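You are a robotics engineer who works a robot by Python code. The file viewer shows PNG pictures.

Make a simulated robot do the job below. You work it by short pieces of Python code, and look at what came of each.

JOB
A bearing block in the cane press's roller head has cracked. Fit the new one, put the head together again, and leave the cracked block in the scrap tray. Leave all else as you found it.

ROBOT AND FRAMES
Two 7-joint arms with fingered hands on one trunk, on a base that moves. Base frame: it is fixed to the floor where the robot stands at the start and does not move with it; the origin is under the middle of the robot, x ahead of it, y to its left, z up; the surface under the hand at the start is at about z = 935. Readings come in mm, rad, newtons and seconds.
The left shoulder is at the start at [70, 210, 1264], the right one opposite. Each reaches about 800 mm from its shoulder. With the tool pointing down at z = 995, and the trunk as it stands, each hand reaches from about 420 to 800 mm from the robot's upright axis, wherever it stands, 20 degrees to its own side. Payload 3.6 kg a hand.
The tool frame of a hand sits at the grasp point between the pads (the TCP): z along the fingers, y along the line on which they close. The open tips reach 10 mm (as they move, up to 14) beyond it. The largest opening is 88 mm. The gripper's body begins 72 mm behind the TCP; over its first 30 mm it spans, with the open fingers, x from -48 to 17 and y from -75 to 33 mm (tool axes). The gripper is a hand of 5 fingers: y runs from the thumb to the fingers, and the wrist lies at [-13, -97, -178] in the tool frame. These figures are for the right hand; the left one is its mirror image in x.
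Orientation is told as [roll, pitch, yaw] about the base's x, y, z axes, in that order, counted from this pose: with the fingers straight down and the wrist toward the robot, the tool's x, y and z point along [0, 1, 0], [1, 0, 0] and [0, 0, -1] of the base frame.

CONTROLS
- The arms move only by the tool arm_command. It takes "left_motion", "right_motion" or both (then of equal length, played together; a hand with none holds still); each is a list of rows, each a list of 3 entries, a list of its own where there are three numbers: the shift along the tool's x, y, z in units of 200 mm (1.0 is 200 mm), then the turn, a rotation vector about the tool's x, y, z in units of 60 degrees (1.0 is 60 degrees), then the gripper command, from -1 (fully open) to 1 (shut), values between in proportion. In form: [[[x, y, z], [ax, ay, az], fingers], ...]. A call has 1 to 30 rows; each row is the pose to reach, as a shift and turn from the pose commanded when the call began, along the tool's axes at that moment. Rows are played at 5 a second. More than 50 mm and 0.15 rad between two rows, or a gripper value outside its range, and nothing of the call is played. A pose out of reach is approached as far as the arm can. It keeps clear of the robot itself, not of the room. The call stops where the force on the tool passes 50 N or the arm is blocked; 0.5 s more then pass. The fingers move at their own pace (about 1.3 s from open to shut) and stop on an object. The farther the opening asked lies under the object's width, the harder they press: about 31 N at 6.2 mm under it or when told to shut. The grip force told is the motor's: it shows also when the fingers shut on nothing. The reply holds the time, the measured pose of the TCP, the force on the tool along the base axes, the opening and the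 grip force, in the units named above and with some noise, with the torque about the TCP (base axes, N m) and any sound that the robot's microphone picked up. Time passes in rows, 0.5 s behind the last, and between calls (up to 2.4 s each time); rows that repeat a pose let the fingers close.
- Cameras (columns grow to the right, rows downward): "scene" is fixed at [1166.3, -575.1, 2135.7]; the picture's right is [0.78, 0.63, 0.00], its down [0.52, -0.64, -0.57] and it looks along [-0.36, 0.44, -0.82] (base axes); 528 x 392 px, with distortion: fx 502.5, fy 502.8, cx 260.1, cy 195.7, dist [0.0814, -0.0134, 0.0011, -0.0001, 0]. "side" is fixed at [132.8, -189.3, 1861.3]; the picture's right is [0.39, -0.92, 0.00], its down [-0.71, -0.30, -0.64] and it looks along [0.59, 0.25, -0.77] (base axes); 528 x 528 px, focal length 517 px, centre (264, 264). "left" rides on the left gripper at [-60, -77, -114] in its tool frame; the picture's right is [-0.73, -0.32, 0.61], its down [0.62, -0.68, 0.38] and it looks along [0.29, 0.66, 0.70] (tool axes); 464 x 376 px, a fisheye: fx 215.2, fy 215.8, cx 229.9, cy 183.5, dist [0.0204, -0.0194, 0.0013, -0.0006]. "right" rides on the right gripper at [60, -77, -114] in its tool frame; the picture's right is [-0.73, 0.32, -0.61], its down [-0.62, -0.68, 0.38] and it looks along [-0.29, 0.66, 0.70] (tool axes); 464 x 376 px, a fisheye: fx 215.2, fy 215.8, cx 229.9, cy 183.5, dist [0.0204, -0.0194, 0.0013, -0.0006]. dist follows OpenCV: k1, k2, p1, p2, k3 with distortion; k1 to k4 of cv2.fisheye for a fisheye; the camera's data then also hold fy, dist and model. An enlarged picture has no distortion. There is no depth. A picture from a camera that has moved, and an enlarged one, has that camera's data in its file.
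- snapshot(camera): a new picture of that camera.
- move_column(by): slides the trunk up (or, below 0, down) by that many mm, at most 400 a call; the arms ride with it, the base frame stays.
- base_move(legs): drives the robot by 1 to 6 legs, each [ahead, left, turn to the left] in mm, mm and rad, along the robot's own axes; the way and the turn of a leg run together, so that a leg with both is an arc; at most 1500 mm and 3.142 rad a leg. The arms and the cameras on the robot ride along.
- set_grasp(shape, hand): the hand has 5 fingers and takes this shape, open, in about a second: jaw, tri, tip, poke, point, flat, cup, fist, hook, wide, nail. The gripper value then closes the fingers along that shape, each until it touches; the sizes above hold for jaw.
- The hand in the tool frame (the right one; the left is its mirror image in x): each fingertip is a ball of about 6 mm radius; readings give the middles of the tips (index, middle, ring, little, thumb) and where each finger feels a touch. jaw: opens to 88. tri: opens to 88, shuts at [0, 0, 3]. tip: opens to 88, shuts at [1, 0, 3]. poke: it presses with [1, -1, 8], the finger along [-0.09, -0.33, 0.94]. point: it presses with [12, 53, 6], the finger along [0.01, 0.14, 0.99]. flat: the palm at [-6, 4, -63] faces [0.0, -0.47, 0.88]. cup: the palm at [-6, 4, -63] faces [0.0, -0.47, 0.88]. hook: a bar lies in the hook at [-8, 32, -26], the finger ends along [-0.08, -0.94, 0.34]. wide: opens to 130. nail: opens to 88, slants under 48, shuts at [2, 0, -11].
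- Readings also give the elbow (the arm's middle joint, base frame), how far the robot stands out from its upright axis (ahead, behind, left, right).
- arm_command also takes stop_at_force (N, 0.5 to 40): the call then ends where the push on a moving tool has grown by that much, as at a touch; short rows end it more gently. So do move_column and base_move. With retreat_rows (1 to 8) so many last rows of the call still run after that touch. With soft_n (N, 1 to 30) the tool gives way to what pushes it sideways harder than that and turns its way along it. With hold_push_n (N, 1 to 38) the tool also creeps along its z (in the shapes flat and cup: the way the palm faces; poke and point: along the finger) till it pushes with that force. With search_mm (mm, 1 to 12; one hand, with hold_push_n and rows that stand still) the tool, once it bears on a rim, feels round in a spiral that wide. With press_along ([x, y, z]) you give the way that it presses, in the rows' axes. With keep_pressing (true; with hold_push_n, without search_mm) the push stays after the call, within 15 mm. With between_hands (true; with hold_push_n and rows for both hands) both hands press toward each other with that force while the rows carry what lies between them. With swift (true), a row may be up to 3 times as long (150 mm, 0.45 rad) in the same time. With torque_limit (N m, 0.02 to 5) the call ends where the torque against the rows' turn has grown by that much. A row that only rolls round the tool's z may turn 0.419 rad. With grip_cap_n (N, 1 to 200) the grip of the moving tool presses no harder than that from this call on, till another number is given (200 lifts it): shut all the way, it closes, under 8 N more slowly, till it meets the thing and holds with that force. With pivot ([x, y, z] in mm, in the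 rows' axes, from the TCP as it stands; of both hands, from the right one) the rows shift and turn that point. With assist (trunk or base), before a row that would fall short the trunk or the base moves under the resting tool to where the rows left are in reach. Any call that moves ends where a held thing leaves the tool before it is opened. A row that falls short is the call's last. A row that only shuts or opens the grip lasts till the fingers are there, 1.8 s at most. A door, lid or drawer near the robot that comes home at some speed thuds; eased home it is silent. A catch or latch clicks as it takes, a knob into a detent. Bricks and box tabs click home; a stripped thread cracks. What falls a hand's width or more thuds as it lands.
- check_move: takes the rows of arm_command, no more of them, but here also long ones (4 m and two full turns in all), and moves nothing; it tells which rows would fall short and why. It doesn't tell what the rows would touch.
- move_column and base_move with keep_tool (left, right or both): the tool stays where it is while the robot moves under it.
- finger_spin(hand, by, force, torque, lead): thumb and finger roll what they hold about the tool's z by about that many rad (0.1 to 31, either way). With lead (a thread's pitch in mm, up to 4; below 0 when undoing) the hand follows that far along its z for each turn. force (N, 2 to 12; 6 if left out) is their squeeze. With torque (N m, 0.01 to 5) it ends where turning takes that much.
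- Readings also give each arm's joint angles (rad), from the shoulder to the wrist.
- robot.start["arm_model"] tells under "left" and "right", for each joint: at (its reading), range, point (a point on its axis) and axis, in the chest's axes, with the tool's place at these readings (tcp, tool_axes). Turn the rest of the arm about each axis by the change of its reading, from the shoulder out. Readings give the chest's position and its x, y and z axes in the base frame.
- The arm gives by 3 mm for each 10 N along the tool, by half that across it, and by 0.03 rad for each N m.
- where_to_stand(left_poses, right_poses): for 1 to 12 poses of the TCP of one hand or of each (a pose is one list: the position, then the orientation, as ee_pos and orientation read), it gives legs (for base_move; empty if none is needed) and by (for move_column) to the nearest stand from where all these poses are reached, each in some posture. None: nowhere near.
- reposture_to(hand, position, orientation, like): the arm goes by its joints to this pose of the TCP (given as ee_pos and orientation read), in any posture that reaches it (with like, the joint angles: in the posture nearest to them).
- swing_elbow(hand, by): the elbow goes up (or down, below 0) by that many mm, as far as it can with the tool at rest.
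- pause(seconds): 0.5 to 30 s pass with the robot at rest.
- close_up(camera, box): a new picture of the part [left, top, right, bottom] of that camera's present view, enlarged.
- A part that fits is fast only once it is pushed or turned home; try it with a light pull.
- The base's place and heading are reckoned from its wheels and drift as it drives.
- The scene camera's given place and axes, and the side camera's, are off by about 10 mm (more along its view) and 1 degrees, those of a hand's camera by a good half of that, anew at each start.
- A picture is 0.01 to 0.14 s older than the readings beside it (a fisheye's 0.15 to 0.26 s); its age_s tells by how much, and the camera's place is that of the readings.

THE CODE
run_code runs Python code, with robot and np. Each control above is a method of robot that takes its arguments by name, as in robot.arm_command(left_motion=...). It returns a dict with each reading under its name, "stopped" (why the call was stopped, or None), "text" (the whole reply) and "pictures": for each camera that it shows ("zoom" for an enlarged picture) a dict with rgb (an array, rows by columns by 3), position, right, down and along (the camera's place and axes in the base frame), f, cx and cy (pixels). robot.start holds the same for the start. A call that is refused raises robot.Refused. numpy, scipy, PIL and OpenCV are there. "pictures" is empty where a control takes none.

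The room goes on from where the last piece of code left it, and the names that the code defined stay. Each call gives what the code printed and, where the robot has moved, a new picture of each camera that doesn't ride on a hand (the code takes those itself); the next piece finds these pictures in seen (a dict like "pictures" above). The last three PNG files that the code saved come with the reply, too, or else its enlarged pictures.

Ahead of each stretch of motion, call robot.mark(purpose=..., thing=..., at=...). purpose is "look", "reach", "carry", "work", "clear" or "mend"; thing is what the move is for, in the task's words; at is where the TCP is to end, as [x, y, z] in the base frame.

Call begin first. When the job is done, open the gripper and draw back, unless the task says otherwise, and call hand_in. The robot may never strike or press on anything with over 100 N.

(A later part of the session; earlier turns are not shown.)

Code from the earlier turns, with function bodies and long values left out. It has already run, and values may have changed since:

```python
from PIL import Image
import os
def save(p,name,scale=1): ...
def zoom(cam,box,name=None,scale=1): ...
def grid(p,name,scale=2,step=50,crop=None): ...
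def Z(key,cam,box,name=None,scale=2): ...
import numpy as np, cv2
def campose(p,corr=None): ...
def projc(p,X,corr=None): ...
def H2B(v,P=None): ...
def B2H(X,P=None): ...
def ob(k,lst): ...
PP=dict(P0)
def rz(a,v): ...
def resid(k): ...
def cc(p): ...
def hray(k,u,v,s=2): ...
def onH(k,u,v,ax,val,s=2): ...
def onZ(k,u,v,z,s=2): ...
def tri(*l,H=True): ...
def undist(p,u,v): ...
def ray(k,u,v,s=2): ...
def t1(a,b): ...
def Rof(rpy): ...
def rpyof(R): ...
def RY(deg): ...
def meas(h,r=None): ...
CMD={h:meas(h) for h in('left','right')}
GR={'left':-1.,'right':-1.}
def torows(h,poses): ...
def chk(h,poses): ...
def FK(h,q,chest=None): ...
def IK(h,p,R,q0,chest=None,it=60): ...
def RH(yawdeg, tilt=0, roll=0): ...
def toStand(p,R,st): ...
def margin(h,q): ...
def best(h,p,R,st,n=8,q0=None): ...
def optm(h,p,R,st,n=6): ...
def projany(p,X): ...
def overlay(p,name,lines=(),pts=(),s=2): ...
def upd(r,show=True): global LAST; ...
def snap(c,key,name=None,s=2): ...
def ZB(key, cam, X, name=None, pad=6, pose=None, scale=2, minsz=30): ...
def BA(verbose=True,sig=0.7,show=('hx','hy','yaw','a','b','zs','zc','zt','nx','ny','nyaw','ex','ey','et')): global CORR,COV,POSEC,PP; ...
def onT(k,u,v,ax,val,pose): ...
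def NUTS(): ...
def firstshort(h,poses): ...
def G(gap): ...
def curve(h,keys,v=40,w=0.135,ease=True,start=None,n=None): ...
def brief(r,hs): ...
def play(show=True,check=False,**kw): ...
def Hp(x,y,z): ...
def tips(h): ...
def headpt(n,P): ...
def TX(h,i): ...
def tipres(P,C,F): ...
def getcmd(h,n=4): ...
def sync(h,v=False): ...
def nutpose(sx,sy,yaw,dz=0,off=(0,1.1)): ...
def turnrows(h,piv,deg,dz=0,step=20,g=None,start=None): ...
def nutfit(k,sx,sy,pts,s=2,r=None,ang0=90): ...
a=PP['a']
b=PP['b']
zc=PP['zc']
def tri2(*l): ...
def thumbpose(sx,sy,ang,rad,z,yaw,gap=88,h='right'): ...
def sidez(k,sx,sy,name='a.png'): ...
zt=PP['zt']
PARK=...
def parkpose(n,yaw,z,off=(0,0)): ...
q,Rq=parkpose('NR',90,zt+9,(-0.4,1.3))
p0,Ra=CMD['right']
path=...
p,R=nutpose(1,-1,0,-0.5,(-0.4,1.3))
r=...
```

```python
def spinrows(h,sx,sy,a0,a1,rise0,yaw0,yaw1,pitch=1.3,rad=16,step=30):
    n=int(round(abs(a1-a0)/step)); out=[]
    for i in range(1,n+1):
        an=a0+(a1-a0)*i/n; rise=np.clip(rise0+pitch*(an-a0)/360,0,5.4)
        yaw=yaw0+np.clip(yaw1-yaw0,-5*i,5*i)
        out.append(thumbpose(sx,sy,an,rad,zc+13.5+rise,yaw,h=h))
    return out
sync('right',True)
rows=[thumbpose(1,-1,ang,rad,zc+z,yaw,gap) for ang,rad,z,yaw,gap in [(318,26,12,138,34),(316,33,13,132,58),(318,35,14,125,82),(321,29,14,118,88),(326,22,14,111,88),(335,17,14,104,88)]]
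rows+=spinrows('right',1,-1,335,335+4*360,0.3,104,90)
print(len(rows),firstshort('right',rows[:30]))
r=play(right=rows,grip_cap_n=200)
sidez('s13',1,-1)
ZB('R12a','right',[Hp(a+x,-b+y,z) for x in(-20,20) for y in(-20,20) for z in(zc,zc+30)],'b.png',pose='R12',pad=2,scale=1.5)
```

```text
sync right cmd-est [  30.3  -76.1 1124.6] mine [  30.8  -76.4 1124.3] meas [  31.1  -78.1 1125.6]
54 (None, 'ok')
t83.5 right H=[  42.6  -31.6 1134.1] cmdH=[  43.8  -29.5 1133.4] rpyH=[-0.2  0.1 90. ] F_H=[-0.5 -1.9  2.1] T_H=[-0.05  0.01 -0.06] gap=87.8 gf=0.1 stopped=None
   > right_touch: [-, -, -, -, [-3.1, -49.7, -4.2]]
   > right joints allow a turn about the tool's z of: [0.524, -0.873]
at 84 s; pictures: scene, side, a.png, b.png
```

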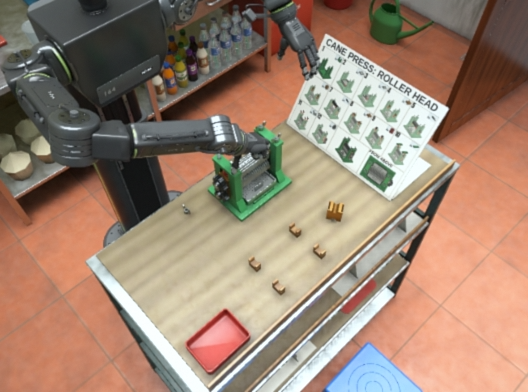

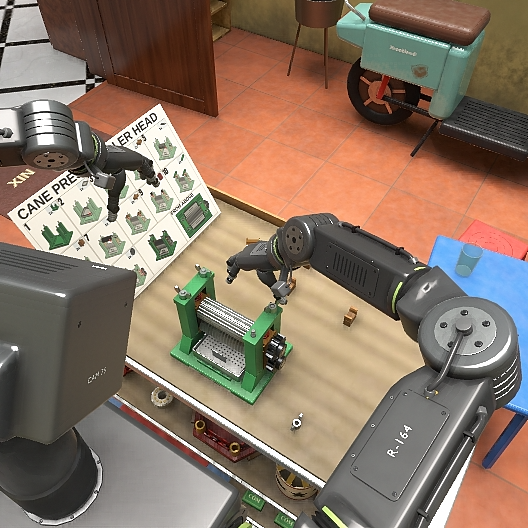

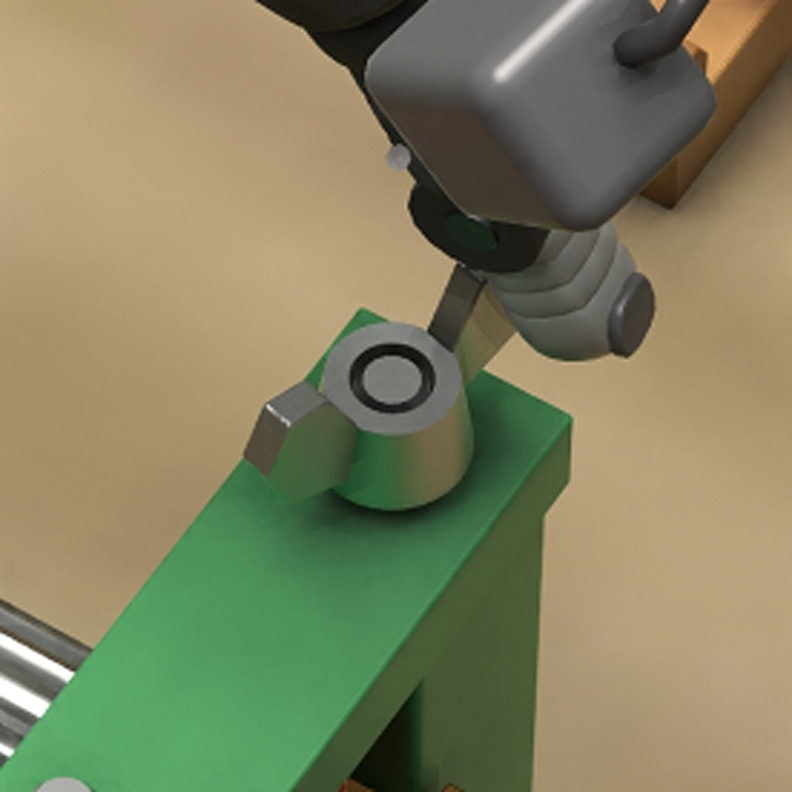

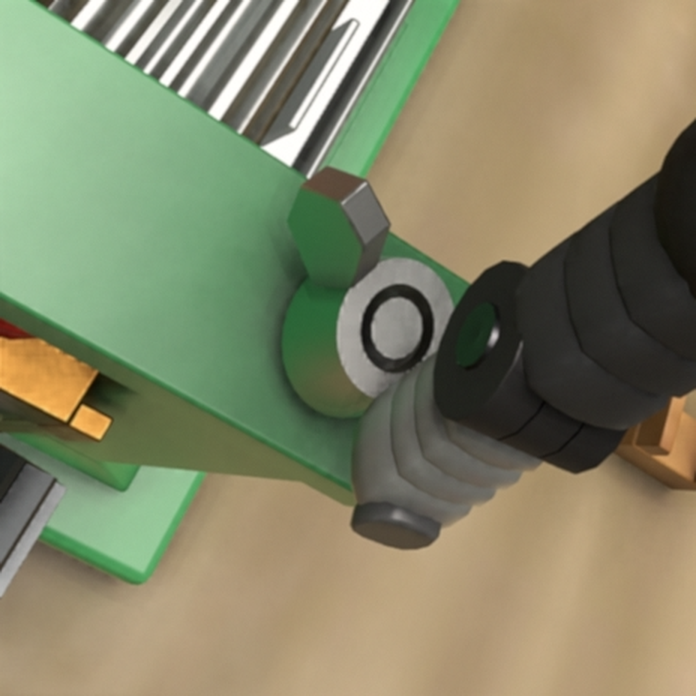

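```python
print('ring',onH('s13',392,378,'y',-b,s=1.5),'orig',onH('s2',623,227,'y',-b))
SG=48
def spinrows(h,sx,sy,a0,a1,rise0,yaw0,yaw1,pitch=1.3,rad=16,step=30,zr=12.5):
    n=int(round(abs(a1-a0)/step)); out=[]
    for i in range(1,n+1):
        an=a0+(a1-a0)*i/n; rise=np.clip(rise0+pitch*(an-a0)/360,0,5.4)
        yaw=yaw0+np.clip(yaw1-yaw0,-5*i,5*i)
        out.append(thumbpose(sx,sy,an,rad,zc+zr+rise,yaw,gap=SG,h=h))
    return out
TH={'right':np.array([-0.3,-2.0]),'left':np.array([0.3,-2.0])}
sync('right',True)
rows=[thumbpose(1,-1,ang,rad,zc+z,90,gap) for ang,rad,z,gap in [(318,24,18,80),(305,30,17,62),(302,28,16,SG),(303,23,15.5,SG),(305,18,15.5,SG)]]
rows+=spinrows('right',1,-1,305,335+2*360,2.9,90,90)
print(len(rows),firstshort('right',rows[:30]))
r=play(right=rows); tips('right')
sidez('s14',1,-1)
ZB('R13a','right',[Hp(a+x,-b+y,z) for x in(-20,20) for y in(-20,20) for z in(zc,zc+30)],'b.png',pose='R13',pad=2,scale=1.5)
```

```text
ring [  30.08  -75.21 1128.25] orig [  29.91  -75.21 1124.74]
sync right cmd-est [  43.8  -29.5 1133.5] mine [  43.8  -29.5 1133.4] meas [  42.6  -31.6 1134.1]
30 (None, 'ok')
t90.7 right H=[  43.5  -49.9 1132.8] cmdH=[  44.3  -50.  1132.4] rpyH=[ 0.1  0.1 90.4] F_H=[-0.2  0.2 -0.8] T_H=[-0.01  0.03 -0.03] gap=48.3 gf=0.1 stopped=None
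   > right joints allow a turn about the tool's z of: [0.524, -0.873]
right [[6.6, 29.3, 3.1], [-7.0, 29.4, 2.5], [-20.7, -6.7, -46.5], [-30.2, -7.2, -51.7], [0.4, -31.3, 3.8]] q [1.812, 0.284, -1.957, 1.541, 2.203, -0.7, -0.634]
at 91 s; pictures: scene, side, a.png, b.png
```

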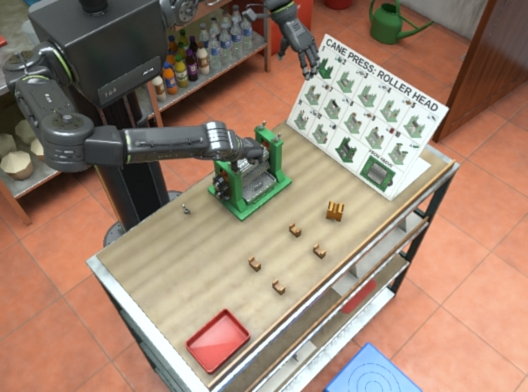

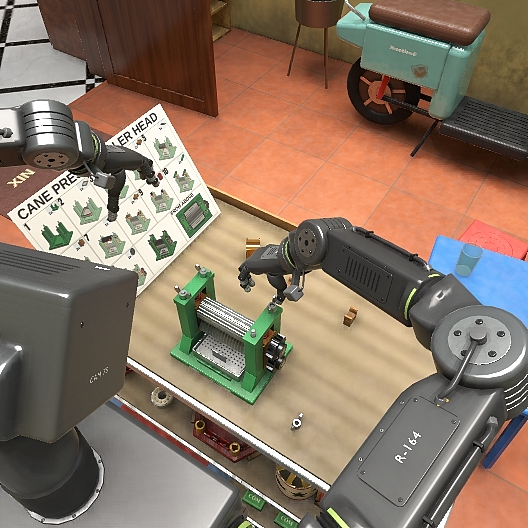

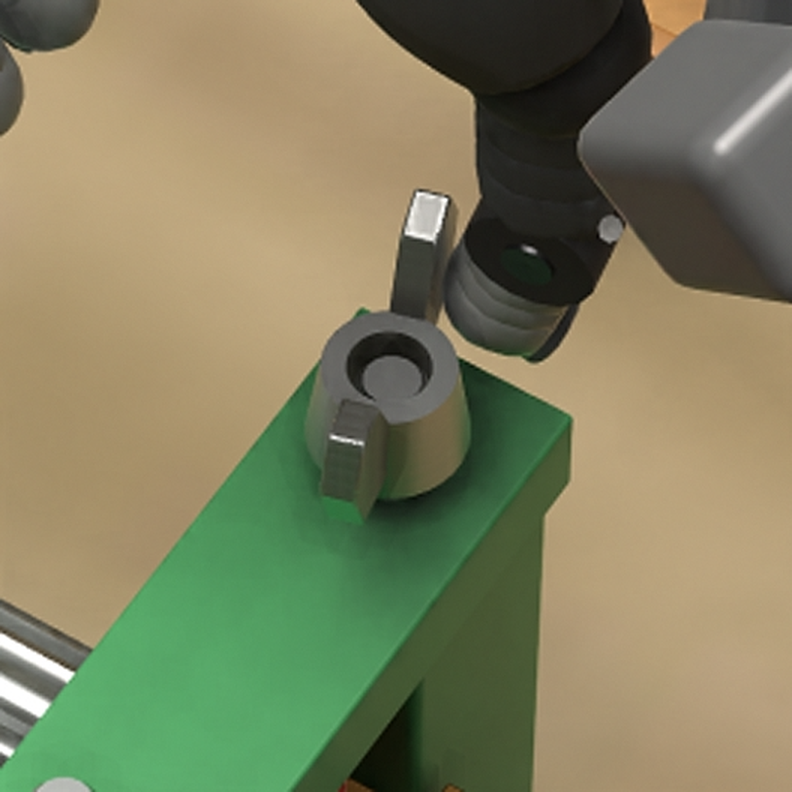

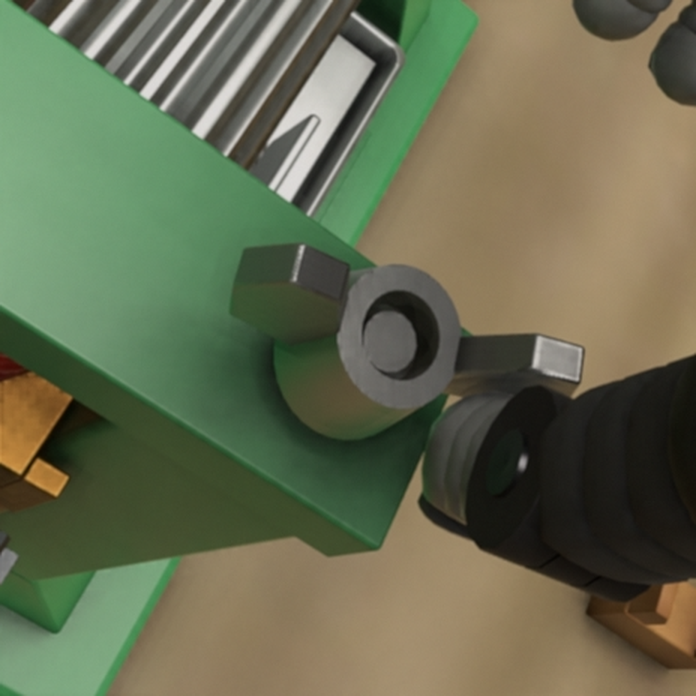

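```python
print('ring',onH('s14',389,367,'y',-b,s=1.5), nutfit('s14',1,-1,[(352,420),(428,216)],s=1.5,ang0=195))
sync('right',True)
p,R=nutpose(1,-1,104,3.5,(-0.4,1.3))
robot.mark(purpose='reach',thing='far right wing nut',at=p.tolist())
rows=[thumbpose(1,-1,ang,rad,z,yaw,gap) for ang,rad,z,yaw,gap in [(318,21,zc+17,94,SG),(300,26,zc+15,99,44)]]+[(p,R,G(32)),(p,R,G(2))]
r=play(right=rows,grip_cap_n=12); tips('right')
robot.mark(purpose='carry',thing='far right wing nut',at=Hp(*PARK['FR'],zt+10).tolist())
r=play(right=[(p+[0,0,z],R,G(2)) for z in(2,6,11,15)],stop_at_force=5); tips('right')
sidez('s15',1,-1)
```

```text
ring [  29.46  -75.21 1130.89] (195.5, 1138.7, 13.2, array([1.9, 0. , 2. , 0. ]))
sync right cmd-est [  44.4  -49.7 1132.5] mine [  44.3  -50.  1132.4] meas [  43.5  -49.9 1132.8]
t93.8 right H=[  31.   -77.  1125.6] cmdH=[  30.   -76.6 1127.8] rpyH=[ -0.3  -0.2 103.8] F_H=[ 0.7 -1.6  1.4] T_H=[ 0.04 -0.    0.01] gap=9.5 gf=12.1 stopped=None
   > right_touch: [[5.7, 8.1, 4.3], [-4.1, 4.3, 3.4], -, -, [0.9, -7.6, 3.4]]
   > right joints allow a turn about the tool's z of: [0.698, -0.698]
right [[6.6, 11.5, 2.8], [-8.0, 8.0, 2.1], [-21.5, -6.1, -51.5], [-29.4, -6.5, -56.6], [0.5, -10.9, 1.8]] q [1.738, 0.354, -1.881, 1.545, 2.255, -0.857, -0.923]
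t95.1 right H=[  29.4  -76.5 1141.5] cmdH=[  30.   -76.6 1142.8] rpyH=[ -0.3  -0.1 103.8] F_H=[-0.8 -0.3 -0.8] T_H=[ 0.01 -0.01  0.01] gap=9.5 gf=12.4 stopped=None
   > right_touch: [[5.9, 8.2, 3.8], [-5.1, 5.1, 2.3], -, -, [0.3, -6.9, 3.4]]
   > right joints allow a turn about the tool's z of: [0.698, -0.698]
right [[6.6, 11.5, 2.8], [-8.0, 8.0, 2.1], [-21.6, -4.6, -54.7], [-30.7, -6.0, -58.7], [0.5, -10.9, 1.8]] q [1.761, 0.361, -1.861, 1.552, 2.26, -0.883, -0.906]
at 95 s; pictures: scene, side, a.png
```

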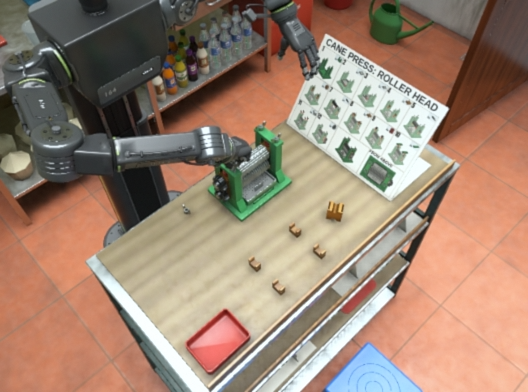

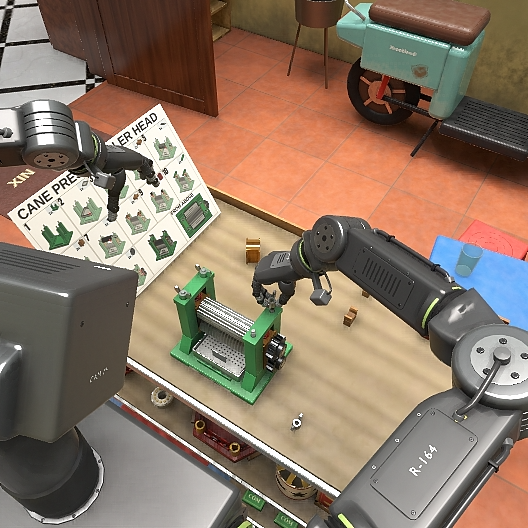

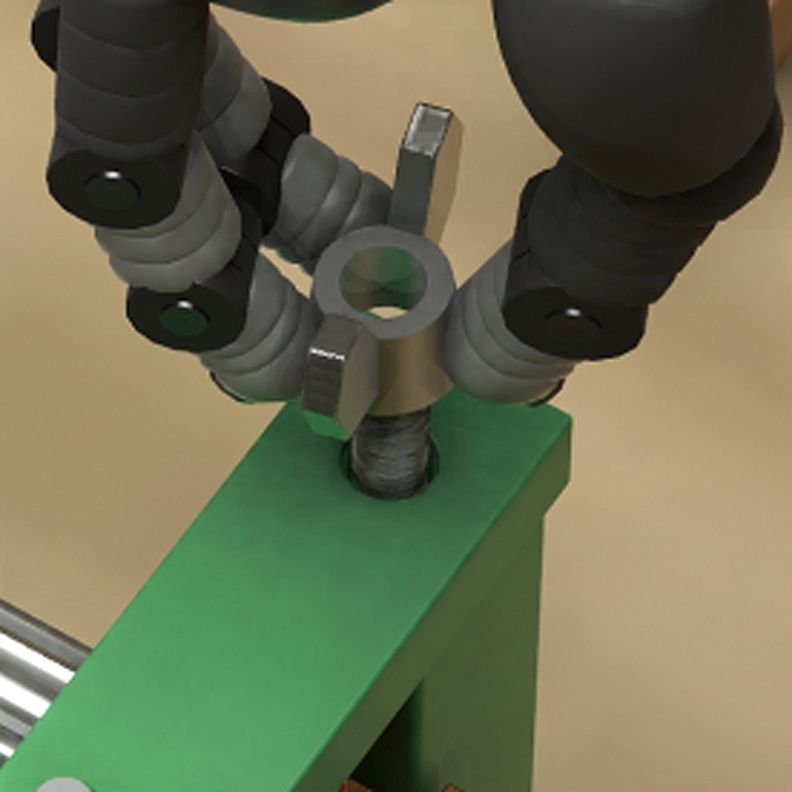

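```python
sync('right')
p0=CMD['right'][0]; q,Rq=parkpose('FR',90,zt+10,(-0.4,1.3))
path=curve('right',[(Hp(27,-105,1155),RH(101),None,22),(Hp(14,-175,1120),RH(95),None),(q+[0,0,65],RH(90),None),(q+[0,0,7],Rq,None,25)])
print(len(path),firstshort('right',path))
r=play(right=path,show=False)
r=play(right=[(q+[0,0,z],Rq,GR['right']) for z in(4,2,0,-2)],stop_at_force=2.5); tips('right')
ZB('s16','side',[Hp(x,-b+y,z) for x in(-48,48) for y in(-14,14) for z in(zc-12,zc+15)],'a.png',pad=2,scale=1.5)
```

```text
10 (None, 'ok')
t99.3 right H=[   9.4 -186.6  953.3] cmdH=[   9.4 -186.6  953.3] rpyH=[ 0.1 -0.1 90.2] F_H=[0.5 0.3 0.4] T_H=[ 0.   -0.02 -0.01] gap=9.3 gf=12.1 stopped=stopped in row 4 (right hand): the force on the tool changed by as much as was asked; the commanded pose now lies on the row's line, as far along as the tool got
   > right_touch: [[4.8, 8.0, 2.9], [-4.4, 6.1, 3.4], -, -, [0.1, -5.7, 2.9]]
   > right joints allow a turn about the tool's z of: [0.175, -2.269]
   > stopped in row 4 (right hand): the force on the tool changed by as much as was asked; the commanded pose now lies on the row's line, as far along as the tool got
right [[6.6, 11.5, 2.8], [-7.0, 8.2, 3.1], [-21.4, -3.5, -55.5], [-30.9, -4.6, -58.8], [-0.3, -9.4, 2.1]] q [1.445, 0.614, -2.063, 1.649, 2.0, -0.506, -0.927]
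at 99 s; pictures: scene, side, a.png
```

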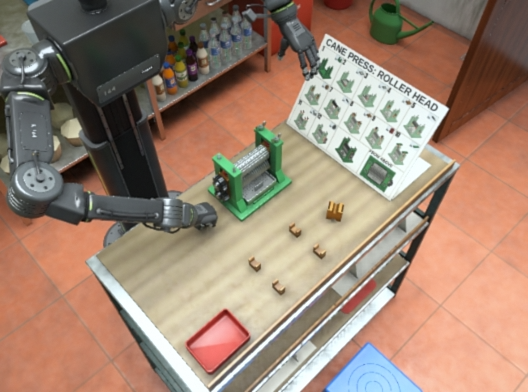

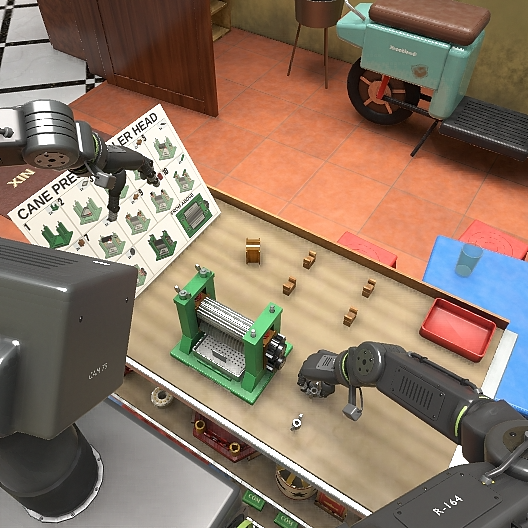

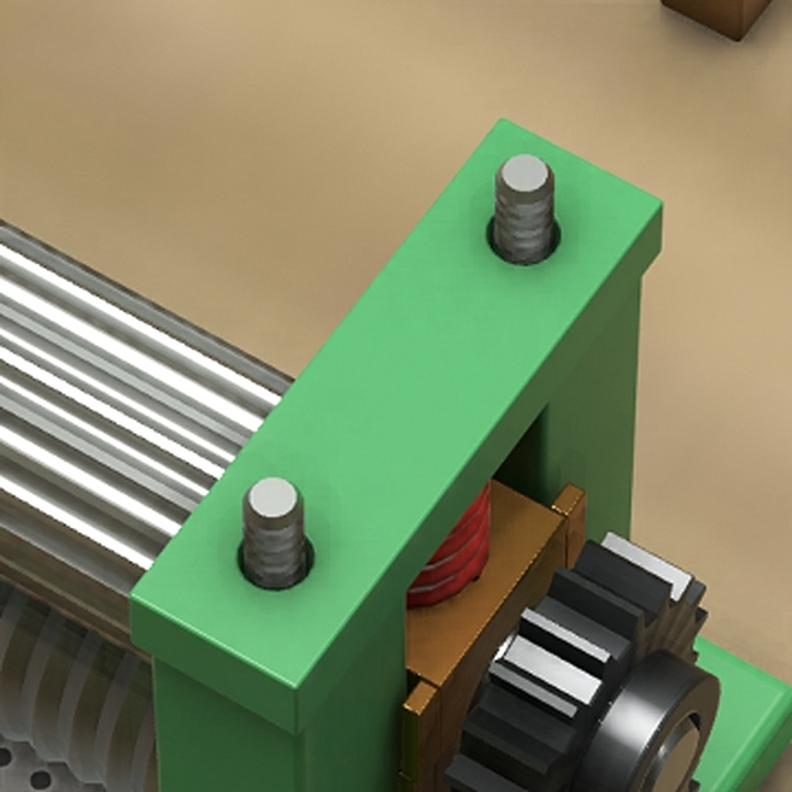

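```python
sync('right')
p0,Ra=CMD['right']; REC={}
robot.mark(purpose='clear',thing='far right wing nut',at=(p0+[0,0,30]).tolist())
r=play(right=[(p0+[0,0,.5],Ra,G(28))],grip_cap_n=200,show=False)
p=Hp(-2,-b,zc-1); R=RH(90)
robot.mark(purpose='reach',thing='right cap bar',at=p.tolist())
path=curve('right',[(p0+[0,0,30],None,G(30),20),(Hp(6,-182,1100),R,G(38)),(Hp(0,-130,1152),R,G(42)),(p+[0,0,32],R,None,25),(p+[0,0,4],R,None,14)])
print(len(path),firstshort('right',path))
r=play(right=path,show=False); sync('right',True)
r=play(right=[(p,R,G(38)),(p,R,G(14))],grip_cap_n=16); tips('right')
ZB('s17','side',[Hp(x,-b+y,z) for x in(-48,48) for y in(-14,14) for z in(zc-12,zc+15)],'a.png',pad=2,scale=1.5)
```

```text
12 (None, 'ok')
sync right cmd-est [  -1.9  -74.9 1116.3] mine [  -2.   -75.2 1116.3] meas [  -2.1  -74.7 1116.4]
t105.2 right H=[  -2.4  -75.4 1112.4] cmdH=[  -2.   -75.2 1112.3] rpyH=[ 0.1  0.2 89.7] F_H=[ 0.4 -0.7 -0.2] T_H=[-0.01 -0.   -0.01] gap=24.4 gf=15.9 stopped=None
   > right_touch: [[6.4, 13.6, 3.4], [-7.9, 13.6, 2.4], -, -, [-0.2, -12.9, 2.5]]
   > right joints allow a turn about the tool's z of: [0.175, -1.396]
right [[7.1, 18.4, 2.8], [-7.9, 18.3, 2.9], [-21.0, -6.7, -51.6], [-30.2, -6.5, -55.1], [-0.6, -16.3, 2.3]] q [1.81, 0.4, -2.011, 1.798, 1.998, -0.579, -0.438]
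at 105 s; pictures: scene, side, a.png
```

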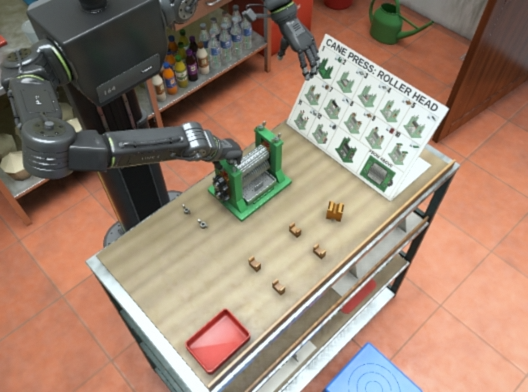

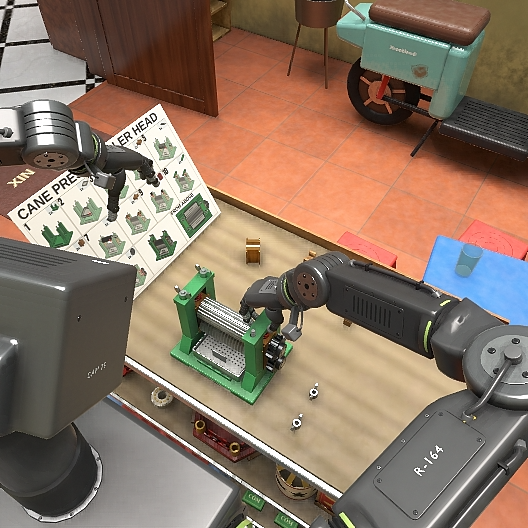

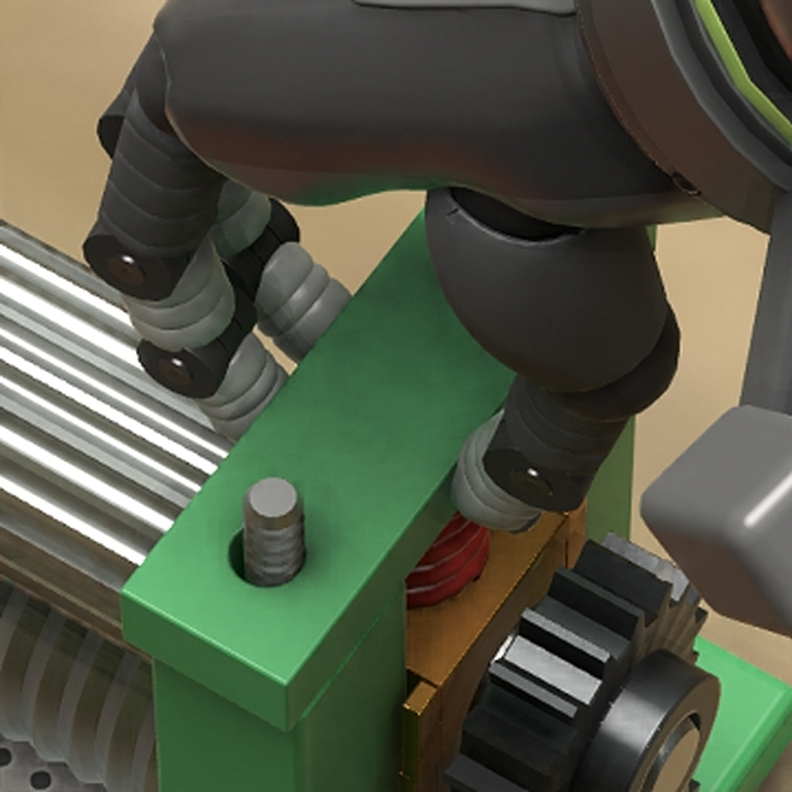

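```python
q,Rq=parkpose('capR',90,zt+10)
robot.mark(purpose='carry',thing='right cap bar',at=q.tolist())
pp=p+R@np.array([0,-.5,0])
r=play(right=[(pp+[0,0,z],R,G(14)) for z in(3,9,16,24,32)],stop_at_force=8); tips('right')
ZB('s18','side',[Hp(x,-b+y,z) for x in(-48,48) for y in(-14,14) for z in(zc-32,zc+35)],'a.png',pad=2,scale=1.5)
if not r['stopped']:
    path=curve('right',[(Hp(-4,-110,1158),None,None,22),(Hp(-18,-235,1120),None,None),(q+[0,0,65],None,None),(q+[0,0,7],Rq,None,25)])
    r=play(right=path,show=False)
    r=play(right=[(q+[0,0,z],Rq,GR['right']) for z in(4,2,0,-2)],stop_at_force=3); tips('right')
    ZB('s19','side',[Hp(x,-b+y,z) for x in(-48,48) for y in(-14,14) for z in(zc-40,zc+15)],'b.png',pad=2,scale=2)
```

```text
t107.1 right H=[  -2.6  -74.9 1144.9] cmdH=[  -2.   -75.7 1144.3] rpyH=[ 0.1  0.2 89.7] F_H=[ 0.5 -0.  -2.1] T_H=[-0.03 -0.   -0.01] gap=23.1 gf=15.9 stopped=None
   > right_touch: [[7.1, 13.7, 2.6], [-8.4, 14.2, 3.6], -, -, [-0.3, -12.1, 1.9]]
   > right joints allow a turn about the tool's z of: [0.349, -1.222]
right [[7.1, 16.6, 2.9], [-7.2, 18.5, 2.9], [-20.2, -5.0, -53.8], [-31.3, -3.0, -58.2], [-0.6, -16.3, 2.3]] q [1.876, 0.412, -1.974, 1.808, 2.063, -0.635, -0.44]
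t112.0 right H=[ -25.  -256.7  953.3] cmdH=[ -25.  -256.7  953.3] rpyH=[ 0.1  0.2 89.7] F_H=[-0.3 -0.3 -0.5] T_H=[-0.03  0.02  0.05] gap=22.6 gf=16.3 stopped=stopped in row 4 (right hand): the force on the tool changed by as much as was asked; the commanded pose now lies on the row's line, as far along as the tool got
   > right_touch: [[7.5, 13.7, 2.9], [-7.3, 13.6, 2.7], -, -, [1.0, -12.0, 2.3]]
   > right joints allow a turn about the tool's z of: [0.175, -2.793]
   > stopped in row 4 (right hand): the force on the tool changed by as much as was asked; the commanded pose now lies on the row's line, as far along as the tool got
right [[7.1, 16.6, 2.9], [-7.3, 16.5, 2.8], [-21.2, -4.2, -54.2], [-31.3, -3.0, -58.2], [-0.6, -16.3, 2.3]] q [1.461, 0.852, -2.105, 1.81, 1.974, -0.51, -1.019]
at 112 s; pictures: scene, side, a.png, b.png
```

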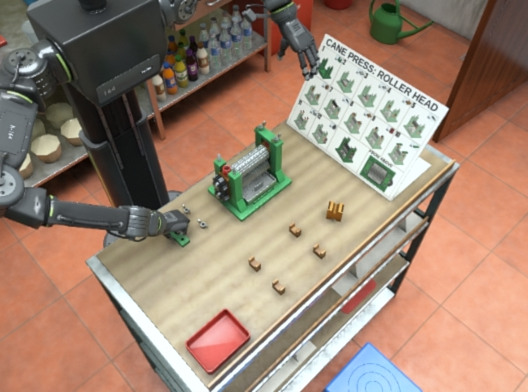

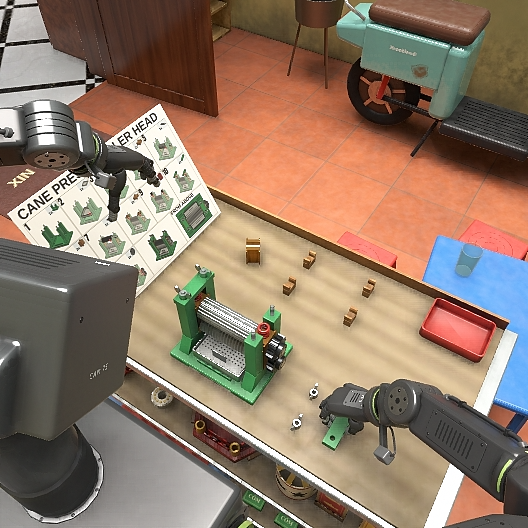

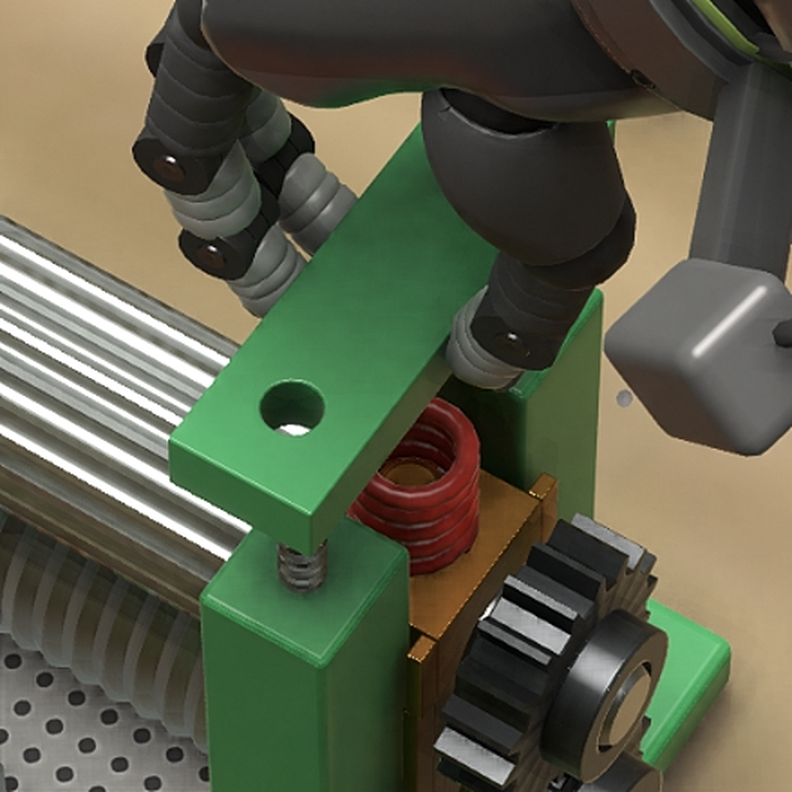

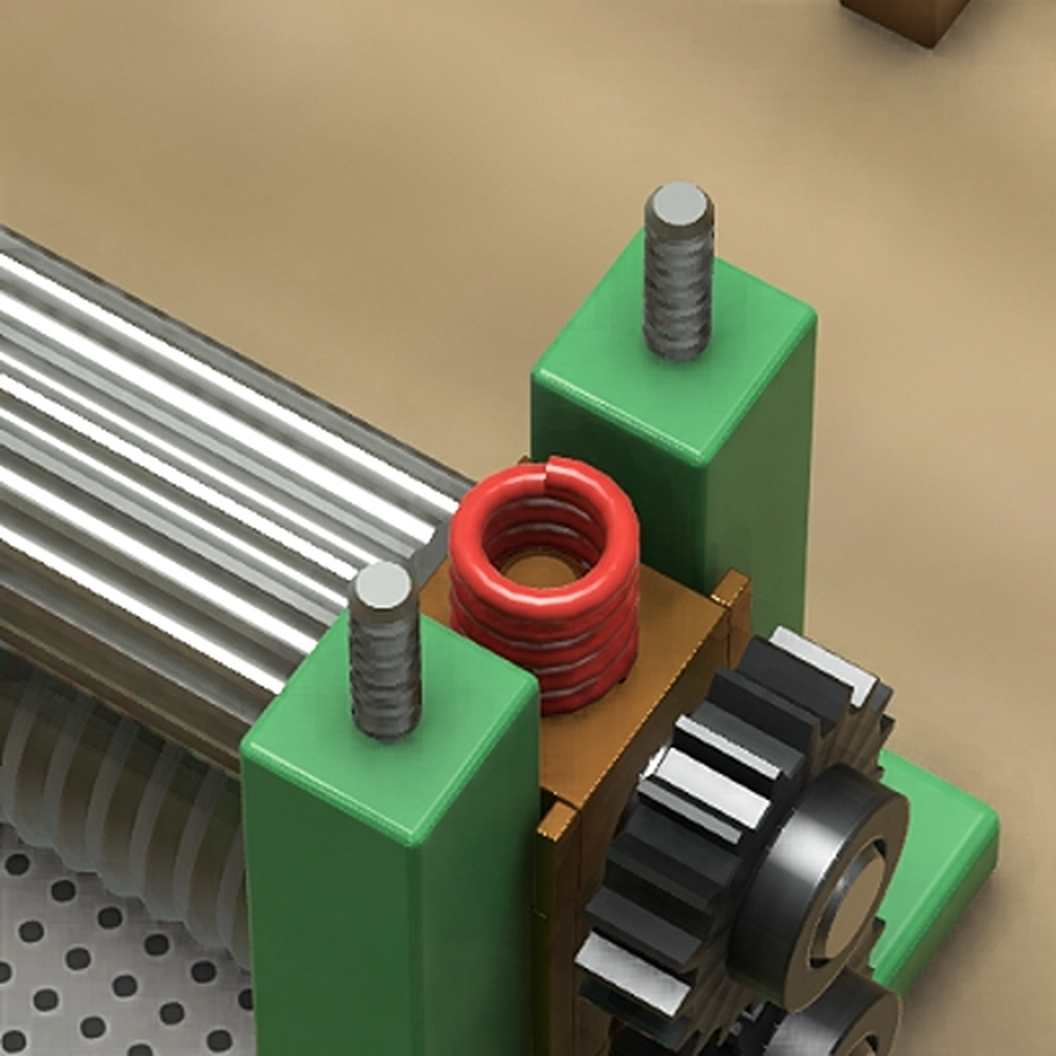

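```python
print('spring top',onH('s19',545,532,'y',-b),'edges',onH('s19',448,540,'z',1098),onH('s19',641,530,'z',1098))
print('spigot top far edge',onH('s19',543,555,'x',4.2),onH('s19',543,555,'x',5))
for n,u,v in[('near post',241,745),('',409,844),('',539,680),('far post',531,374),('',704,461),('',817,315)]: print(n,onH('s19',u,v,'z',PP['zcb']))
print('zcb',PP['zcb'],'block top',onH('s19',580,807,'y',-b-15.9),onH('s19',727,606,'y',-b-15.9))
ZB('c8','scene',[Hp(x,-b+y,z) for x in(-40,40) for y in(-14,14) for z in(zc-40,zc+15)],'a.png',pad=2,scale=2)
```

```text
spring top [   2.15  -75.21 1096.82] edges [  -5.34  -67.   1098.  ] [   7.61  -84.62 1098.  ]
spigot top far edge [   4.2   -73.59 1088.07] [   5.    -73.07 1086.6 ]
near post [ -42.28  -64.01 1102.04]
 [ -42.72  -86.54 1102.04]
 [ -17.43  -87.09 1102.04]
far post [  16.4   -64.1  1102.04]
 [  17.06  -87.03 1102.04]
 [  41.06  -87.28 1102.04]
zcb 1102.0355356894029 block top [ -15.2   -91.11 1075.7 ] [  16.2   -91.11 1076.42]
at 112 s; pictures: a.png
```

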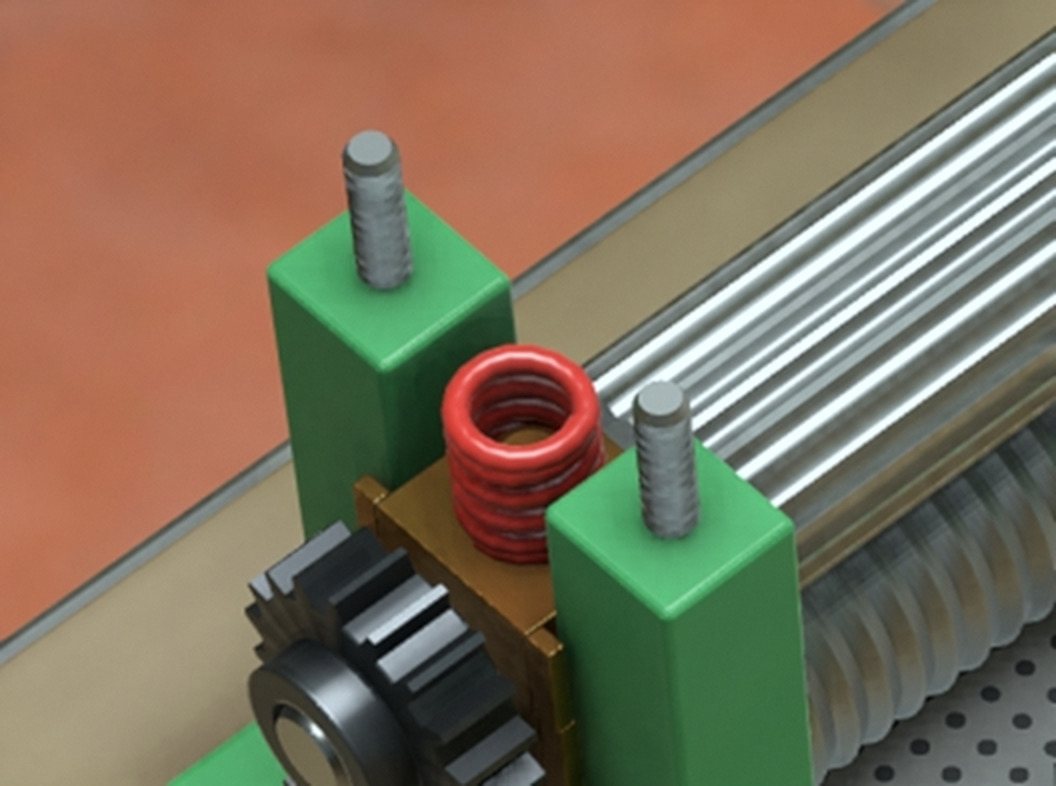

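```python
print(tri(('s19',545,535),('c8',521,407)))
L=[]
for z,rr in[(1076,11),(1099,11),(1101,9)]:
    L.append([Hp(rr*np.cos(t),-b+rr*np.sin(t),z) for t in np.linspace(0,2*np.pi,40)])
L.append(([Hp(5*np.cos(t),-b+5*np.sin(t),1086) for t in np.linspace(0,2*np.pi,40)],'yellow'))
overlay('c8','a.png',L,s=2)
im=Image.open('a.png').crop((380,300,680,600)).resize((600,600),Image.LANCZOS)
overlay('s19','b.png',L,s=2)
im2=Image.open('b.png').crop((395,430,695,730)).resize((600,600),Image.LANCZOS)
W=Image.new('RGB',(1200,600)); W.paste(im,(0,0)); W.paste(im2,(600,0)); W.save('c.png'); os.remove('a.png'); os.remove('b.png')
```

```text
(array([   0.34,  -76.44, 1099.47]), [0.06, 0.06])
at 112 s; pictures: c.png
```

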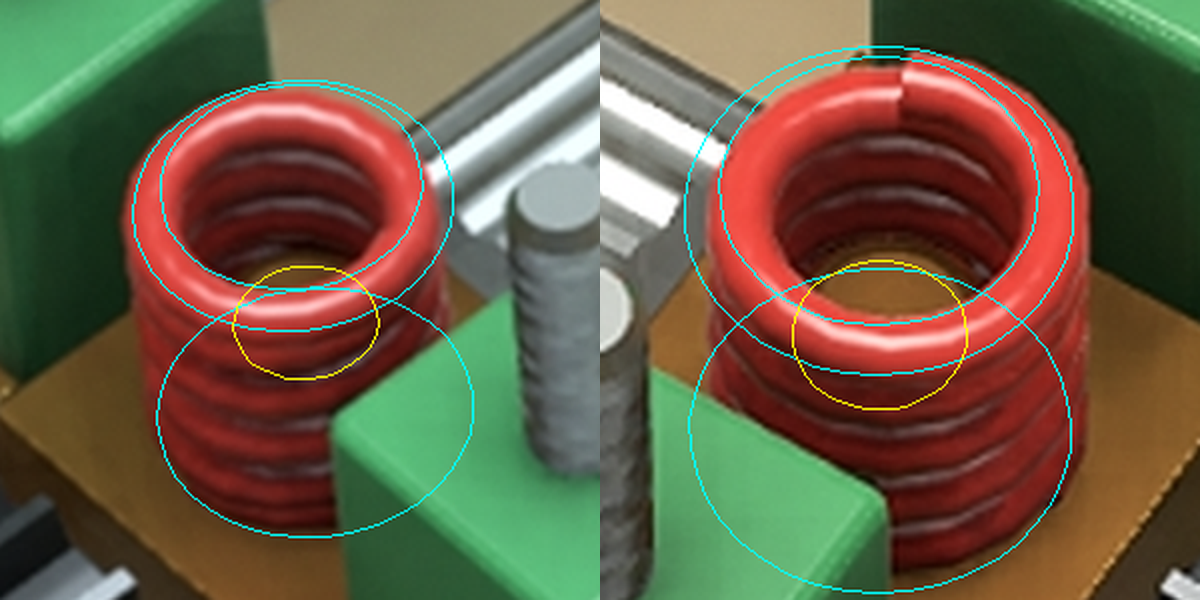

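```python
sync('right')
p0,Ra=CMD['right']; REC['capR']=(p0.copy(),Ra.copy())
robot.mark(purpose='clear',thing='right cap bar',at=(p0+[0,0,30]).tolist())
r=play(right=[(p0+[0,0,.5],Ra,G(38))],grip_cap_n=200,show=False)
R=RH(90,13); pc=Hp(0.3,-76.4,1094.8); p=pc-R@np.array([0,0.8,2.8])
robot.mark(purpose='reach',thing='right spring',at=p.tolist())
path=curve('right',[(p0+[0,0,35],None,G(38),20),(Hp(-15,-225,1090),RH(90,6),None),(Hp(-2,-135,1152),R,None),(p+[0,0,48],R,None,25),(p+[0,0,14],R,None,16)])
print(len(path),firstshort('right',path))
r=play(right=path,show=False); sync('right',True)
r=play(right=[(p+[0,0,7],R,G(38)),(p,R,G(38))],stop_at_force=3)
if not r['stopped']:
    r=play(right=[(p,R,G(8))],grip_cap_n=9); tips('right')
ZB('s20','side',[Hp(x,-b+y,z) for x in(-38,38) for y in(-14,14) for z in(zc-32,zc+15)],'a.png',pad=2,scale=1.5)
```

```text
13 (None, 'ok')
sync right cmd-est [  -0.9  -77.7 1111.8] mine [  -0.3  -77.2 1111.5] meas [  -1.1  -77.9 1110.9]
t118.7 right H=[  -0.   -78.3 1096.5] cmdH=[  -0.3  -77.2 1097.5] rpyH=[-13.1   0.   90. ] F_H=[0.1 0.9 0.4] T_H=[ 0.04 -0.01 -0.03] gap=38.8 gf=0.0 stopped=None
   > right joints allow a turn about the tool's z of: [0.0, 0.0]
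t120.2 right H=[  -0.2  -78.3 1096.3] cmdH=[  -0.3  -77.2 1097.5] rpyH=[-13.1   0.   90. ] F_H=[ 0.5  0.5 -0.4] T_H=[-0.01 -0.01 -0.03] gap=18.3 gf=9.2 stopped=None
   > left_mean force: [0.13, -0.18, 0.12]
   > right_mean force: [-0.23, 0.05, 0.23]
   > right_touch: [[6.0, 11.1, 3.1], [-5.3, 8.2, 2.0], -, -, [1.0, -10.5, 1.8]]
   > right joints allow a turn about the tool's z of: [0.0, 0.0]
right [[6.7, 15.1, 2.9], [-7.9, 12.7, 3.0], [-21.2, -6.0, -52.8], [-29.8, -6.0, -56.8], [-0.7, -14.8, 1.6]] q [1.862, 0.398, -2.105, 1.948, 1.433, -0.426, -0.01]
at 120 s; pictures: scene, side, a.png
```

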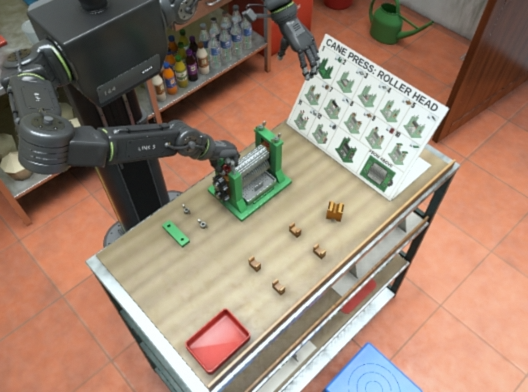

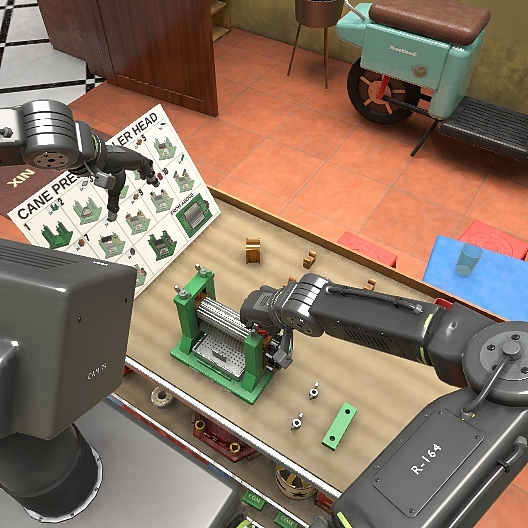

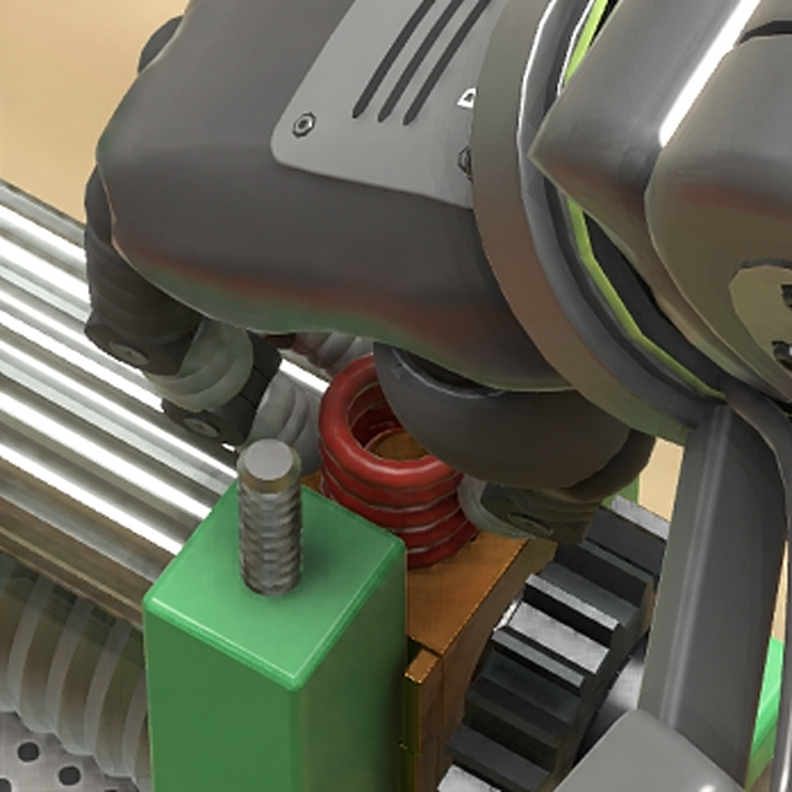

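```python
REC['sprR_seat']=(p.copy(),R.copy())
q=Hp(*PARK['sprR'],944+19)-R@np.array([0,0.8,2.8])
robot.mark(purpose='carry',thing='right spring',at=q.tolist())
r=play(right=[(p+[0,0,z],R,G(8)) for z in(3,9,17,27)],stop_at_force=5)
ZB('s21','side',[Hp(x,-b+y,z) for x in(-38,38) for y in(-14,14) for z in(zc-32,zc+15)],'a.png',pad=2,scale=1.2)
if not r['stopped']:
    path=curve('right',[(p+[0,0,42],None,None,20),(Hp(8,-125,1148),None,None,25),(Hp(65,-180,1090),None,None),(q+[0,0,50],None,None),(q+[0,0,7],R,None,22)])
    print(firstshort('right',path))
    r=play(right=path,show=False)
    r=play(right=[(q+[0,0,z],R,GR['right']) for z in(4,2,0,-2,-4)],stop_at_force=2); tips('right')
    ZB('s22','side',[Hp(x,-b+y,z) for x in(-25,25) for y in(-20,20) for z in(zc-45,zc-15)],'b.png',pad=2,scale=1.5)
    ZB('c9','scene',[Hp(x,-b+y,z) for x in(-25,25) for y in(-20,20) for z in(zc-45,zc-15)],'c.png',pad=2,scale=1.5)
```

```text
t121.9 right H=[  -0.6  -78.4 1123.1] cmdH=[  -0.3  -77.2 1124.5] rpyH=[-13.1   0.   90. ] F_H=[-0.6  0.5  0.3] T_H=[ 0.01  0.   -0.02] gap=18.3 gf=8.8 stopped=None
   > right_touch: [[5.8, 10.9, 2.4], [-5.2, 8.6, 2.2], -, -, [0.7, -9.6, 2.4]]
   > right joints allow a turn about the tool's z of: [0.0, 0.0]
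(None, 'ok')
t126.2 right H=[  79.1 -185.3  962.1] cmdH=[  79.4 -185.8  961.7] rpyH=[-13.1  -0.1  90. ] F_H=[0.4 0.1 1.6] T_H=[ 0.02  0.02 -0.02] gap=17.2 gf=8.8 stopped=None
   > right_touch: [[6.4, 11.3, 2.6], [-4.7, 8.4, 2.1], -, -, [1.1, -8.7, 1.6]]
   > right joints allow a turn about the tool's z of: [0.0, -2.443]
right [[6.7, 15.1, 2.9], [-8.0, 12.0, 3.4], [-21.0, -4.6, -54.7], [-30.8, -5.3, -58.8], [-0.7, -14.8, 1.6]] q [1.429, 0.585, -2.0, 1.538, 1.876, -0.431, -0.972]
at 126 s; pictures: scene, side, a.png, b.png, c.png
```

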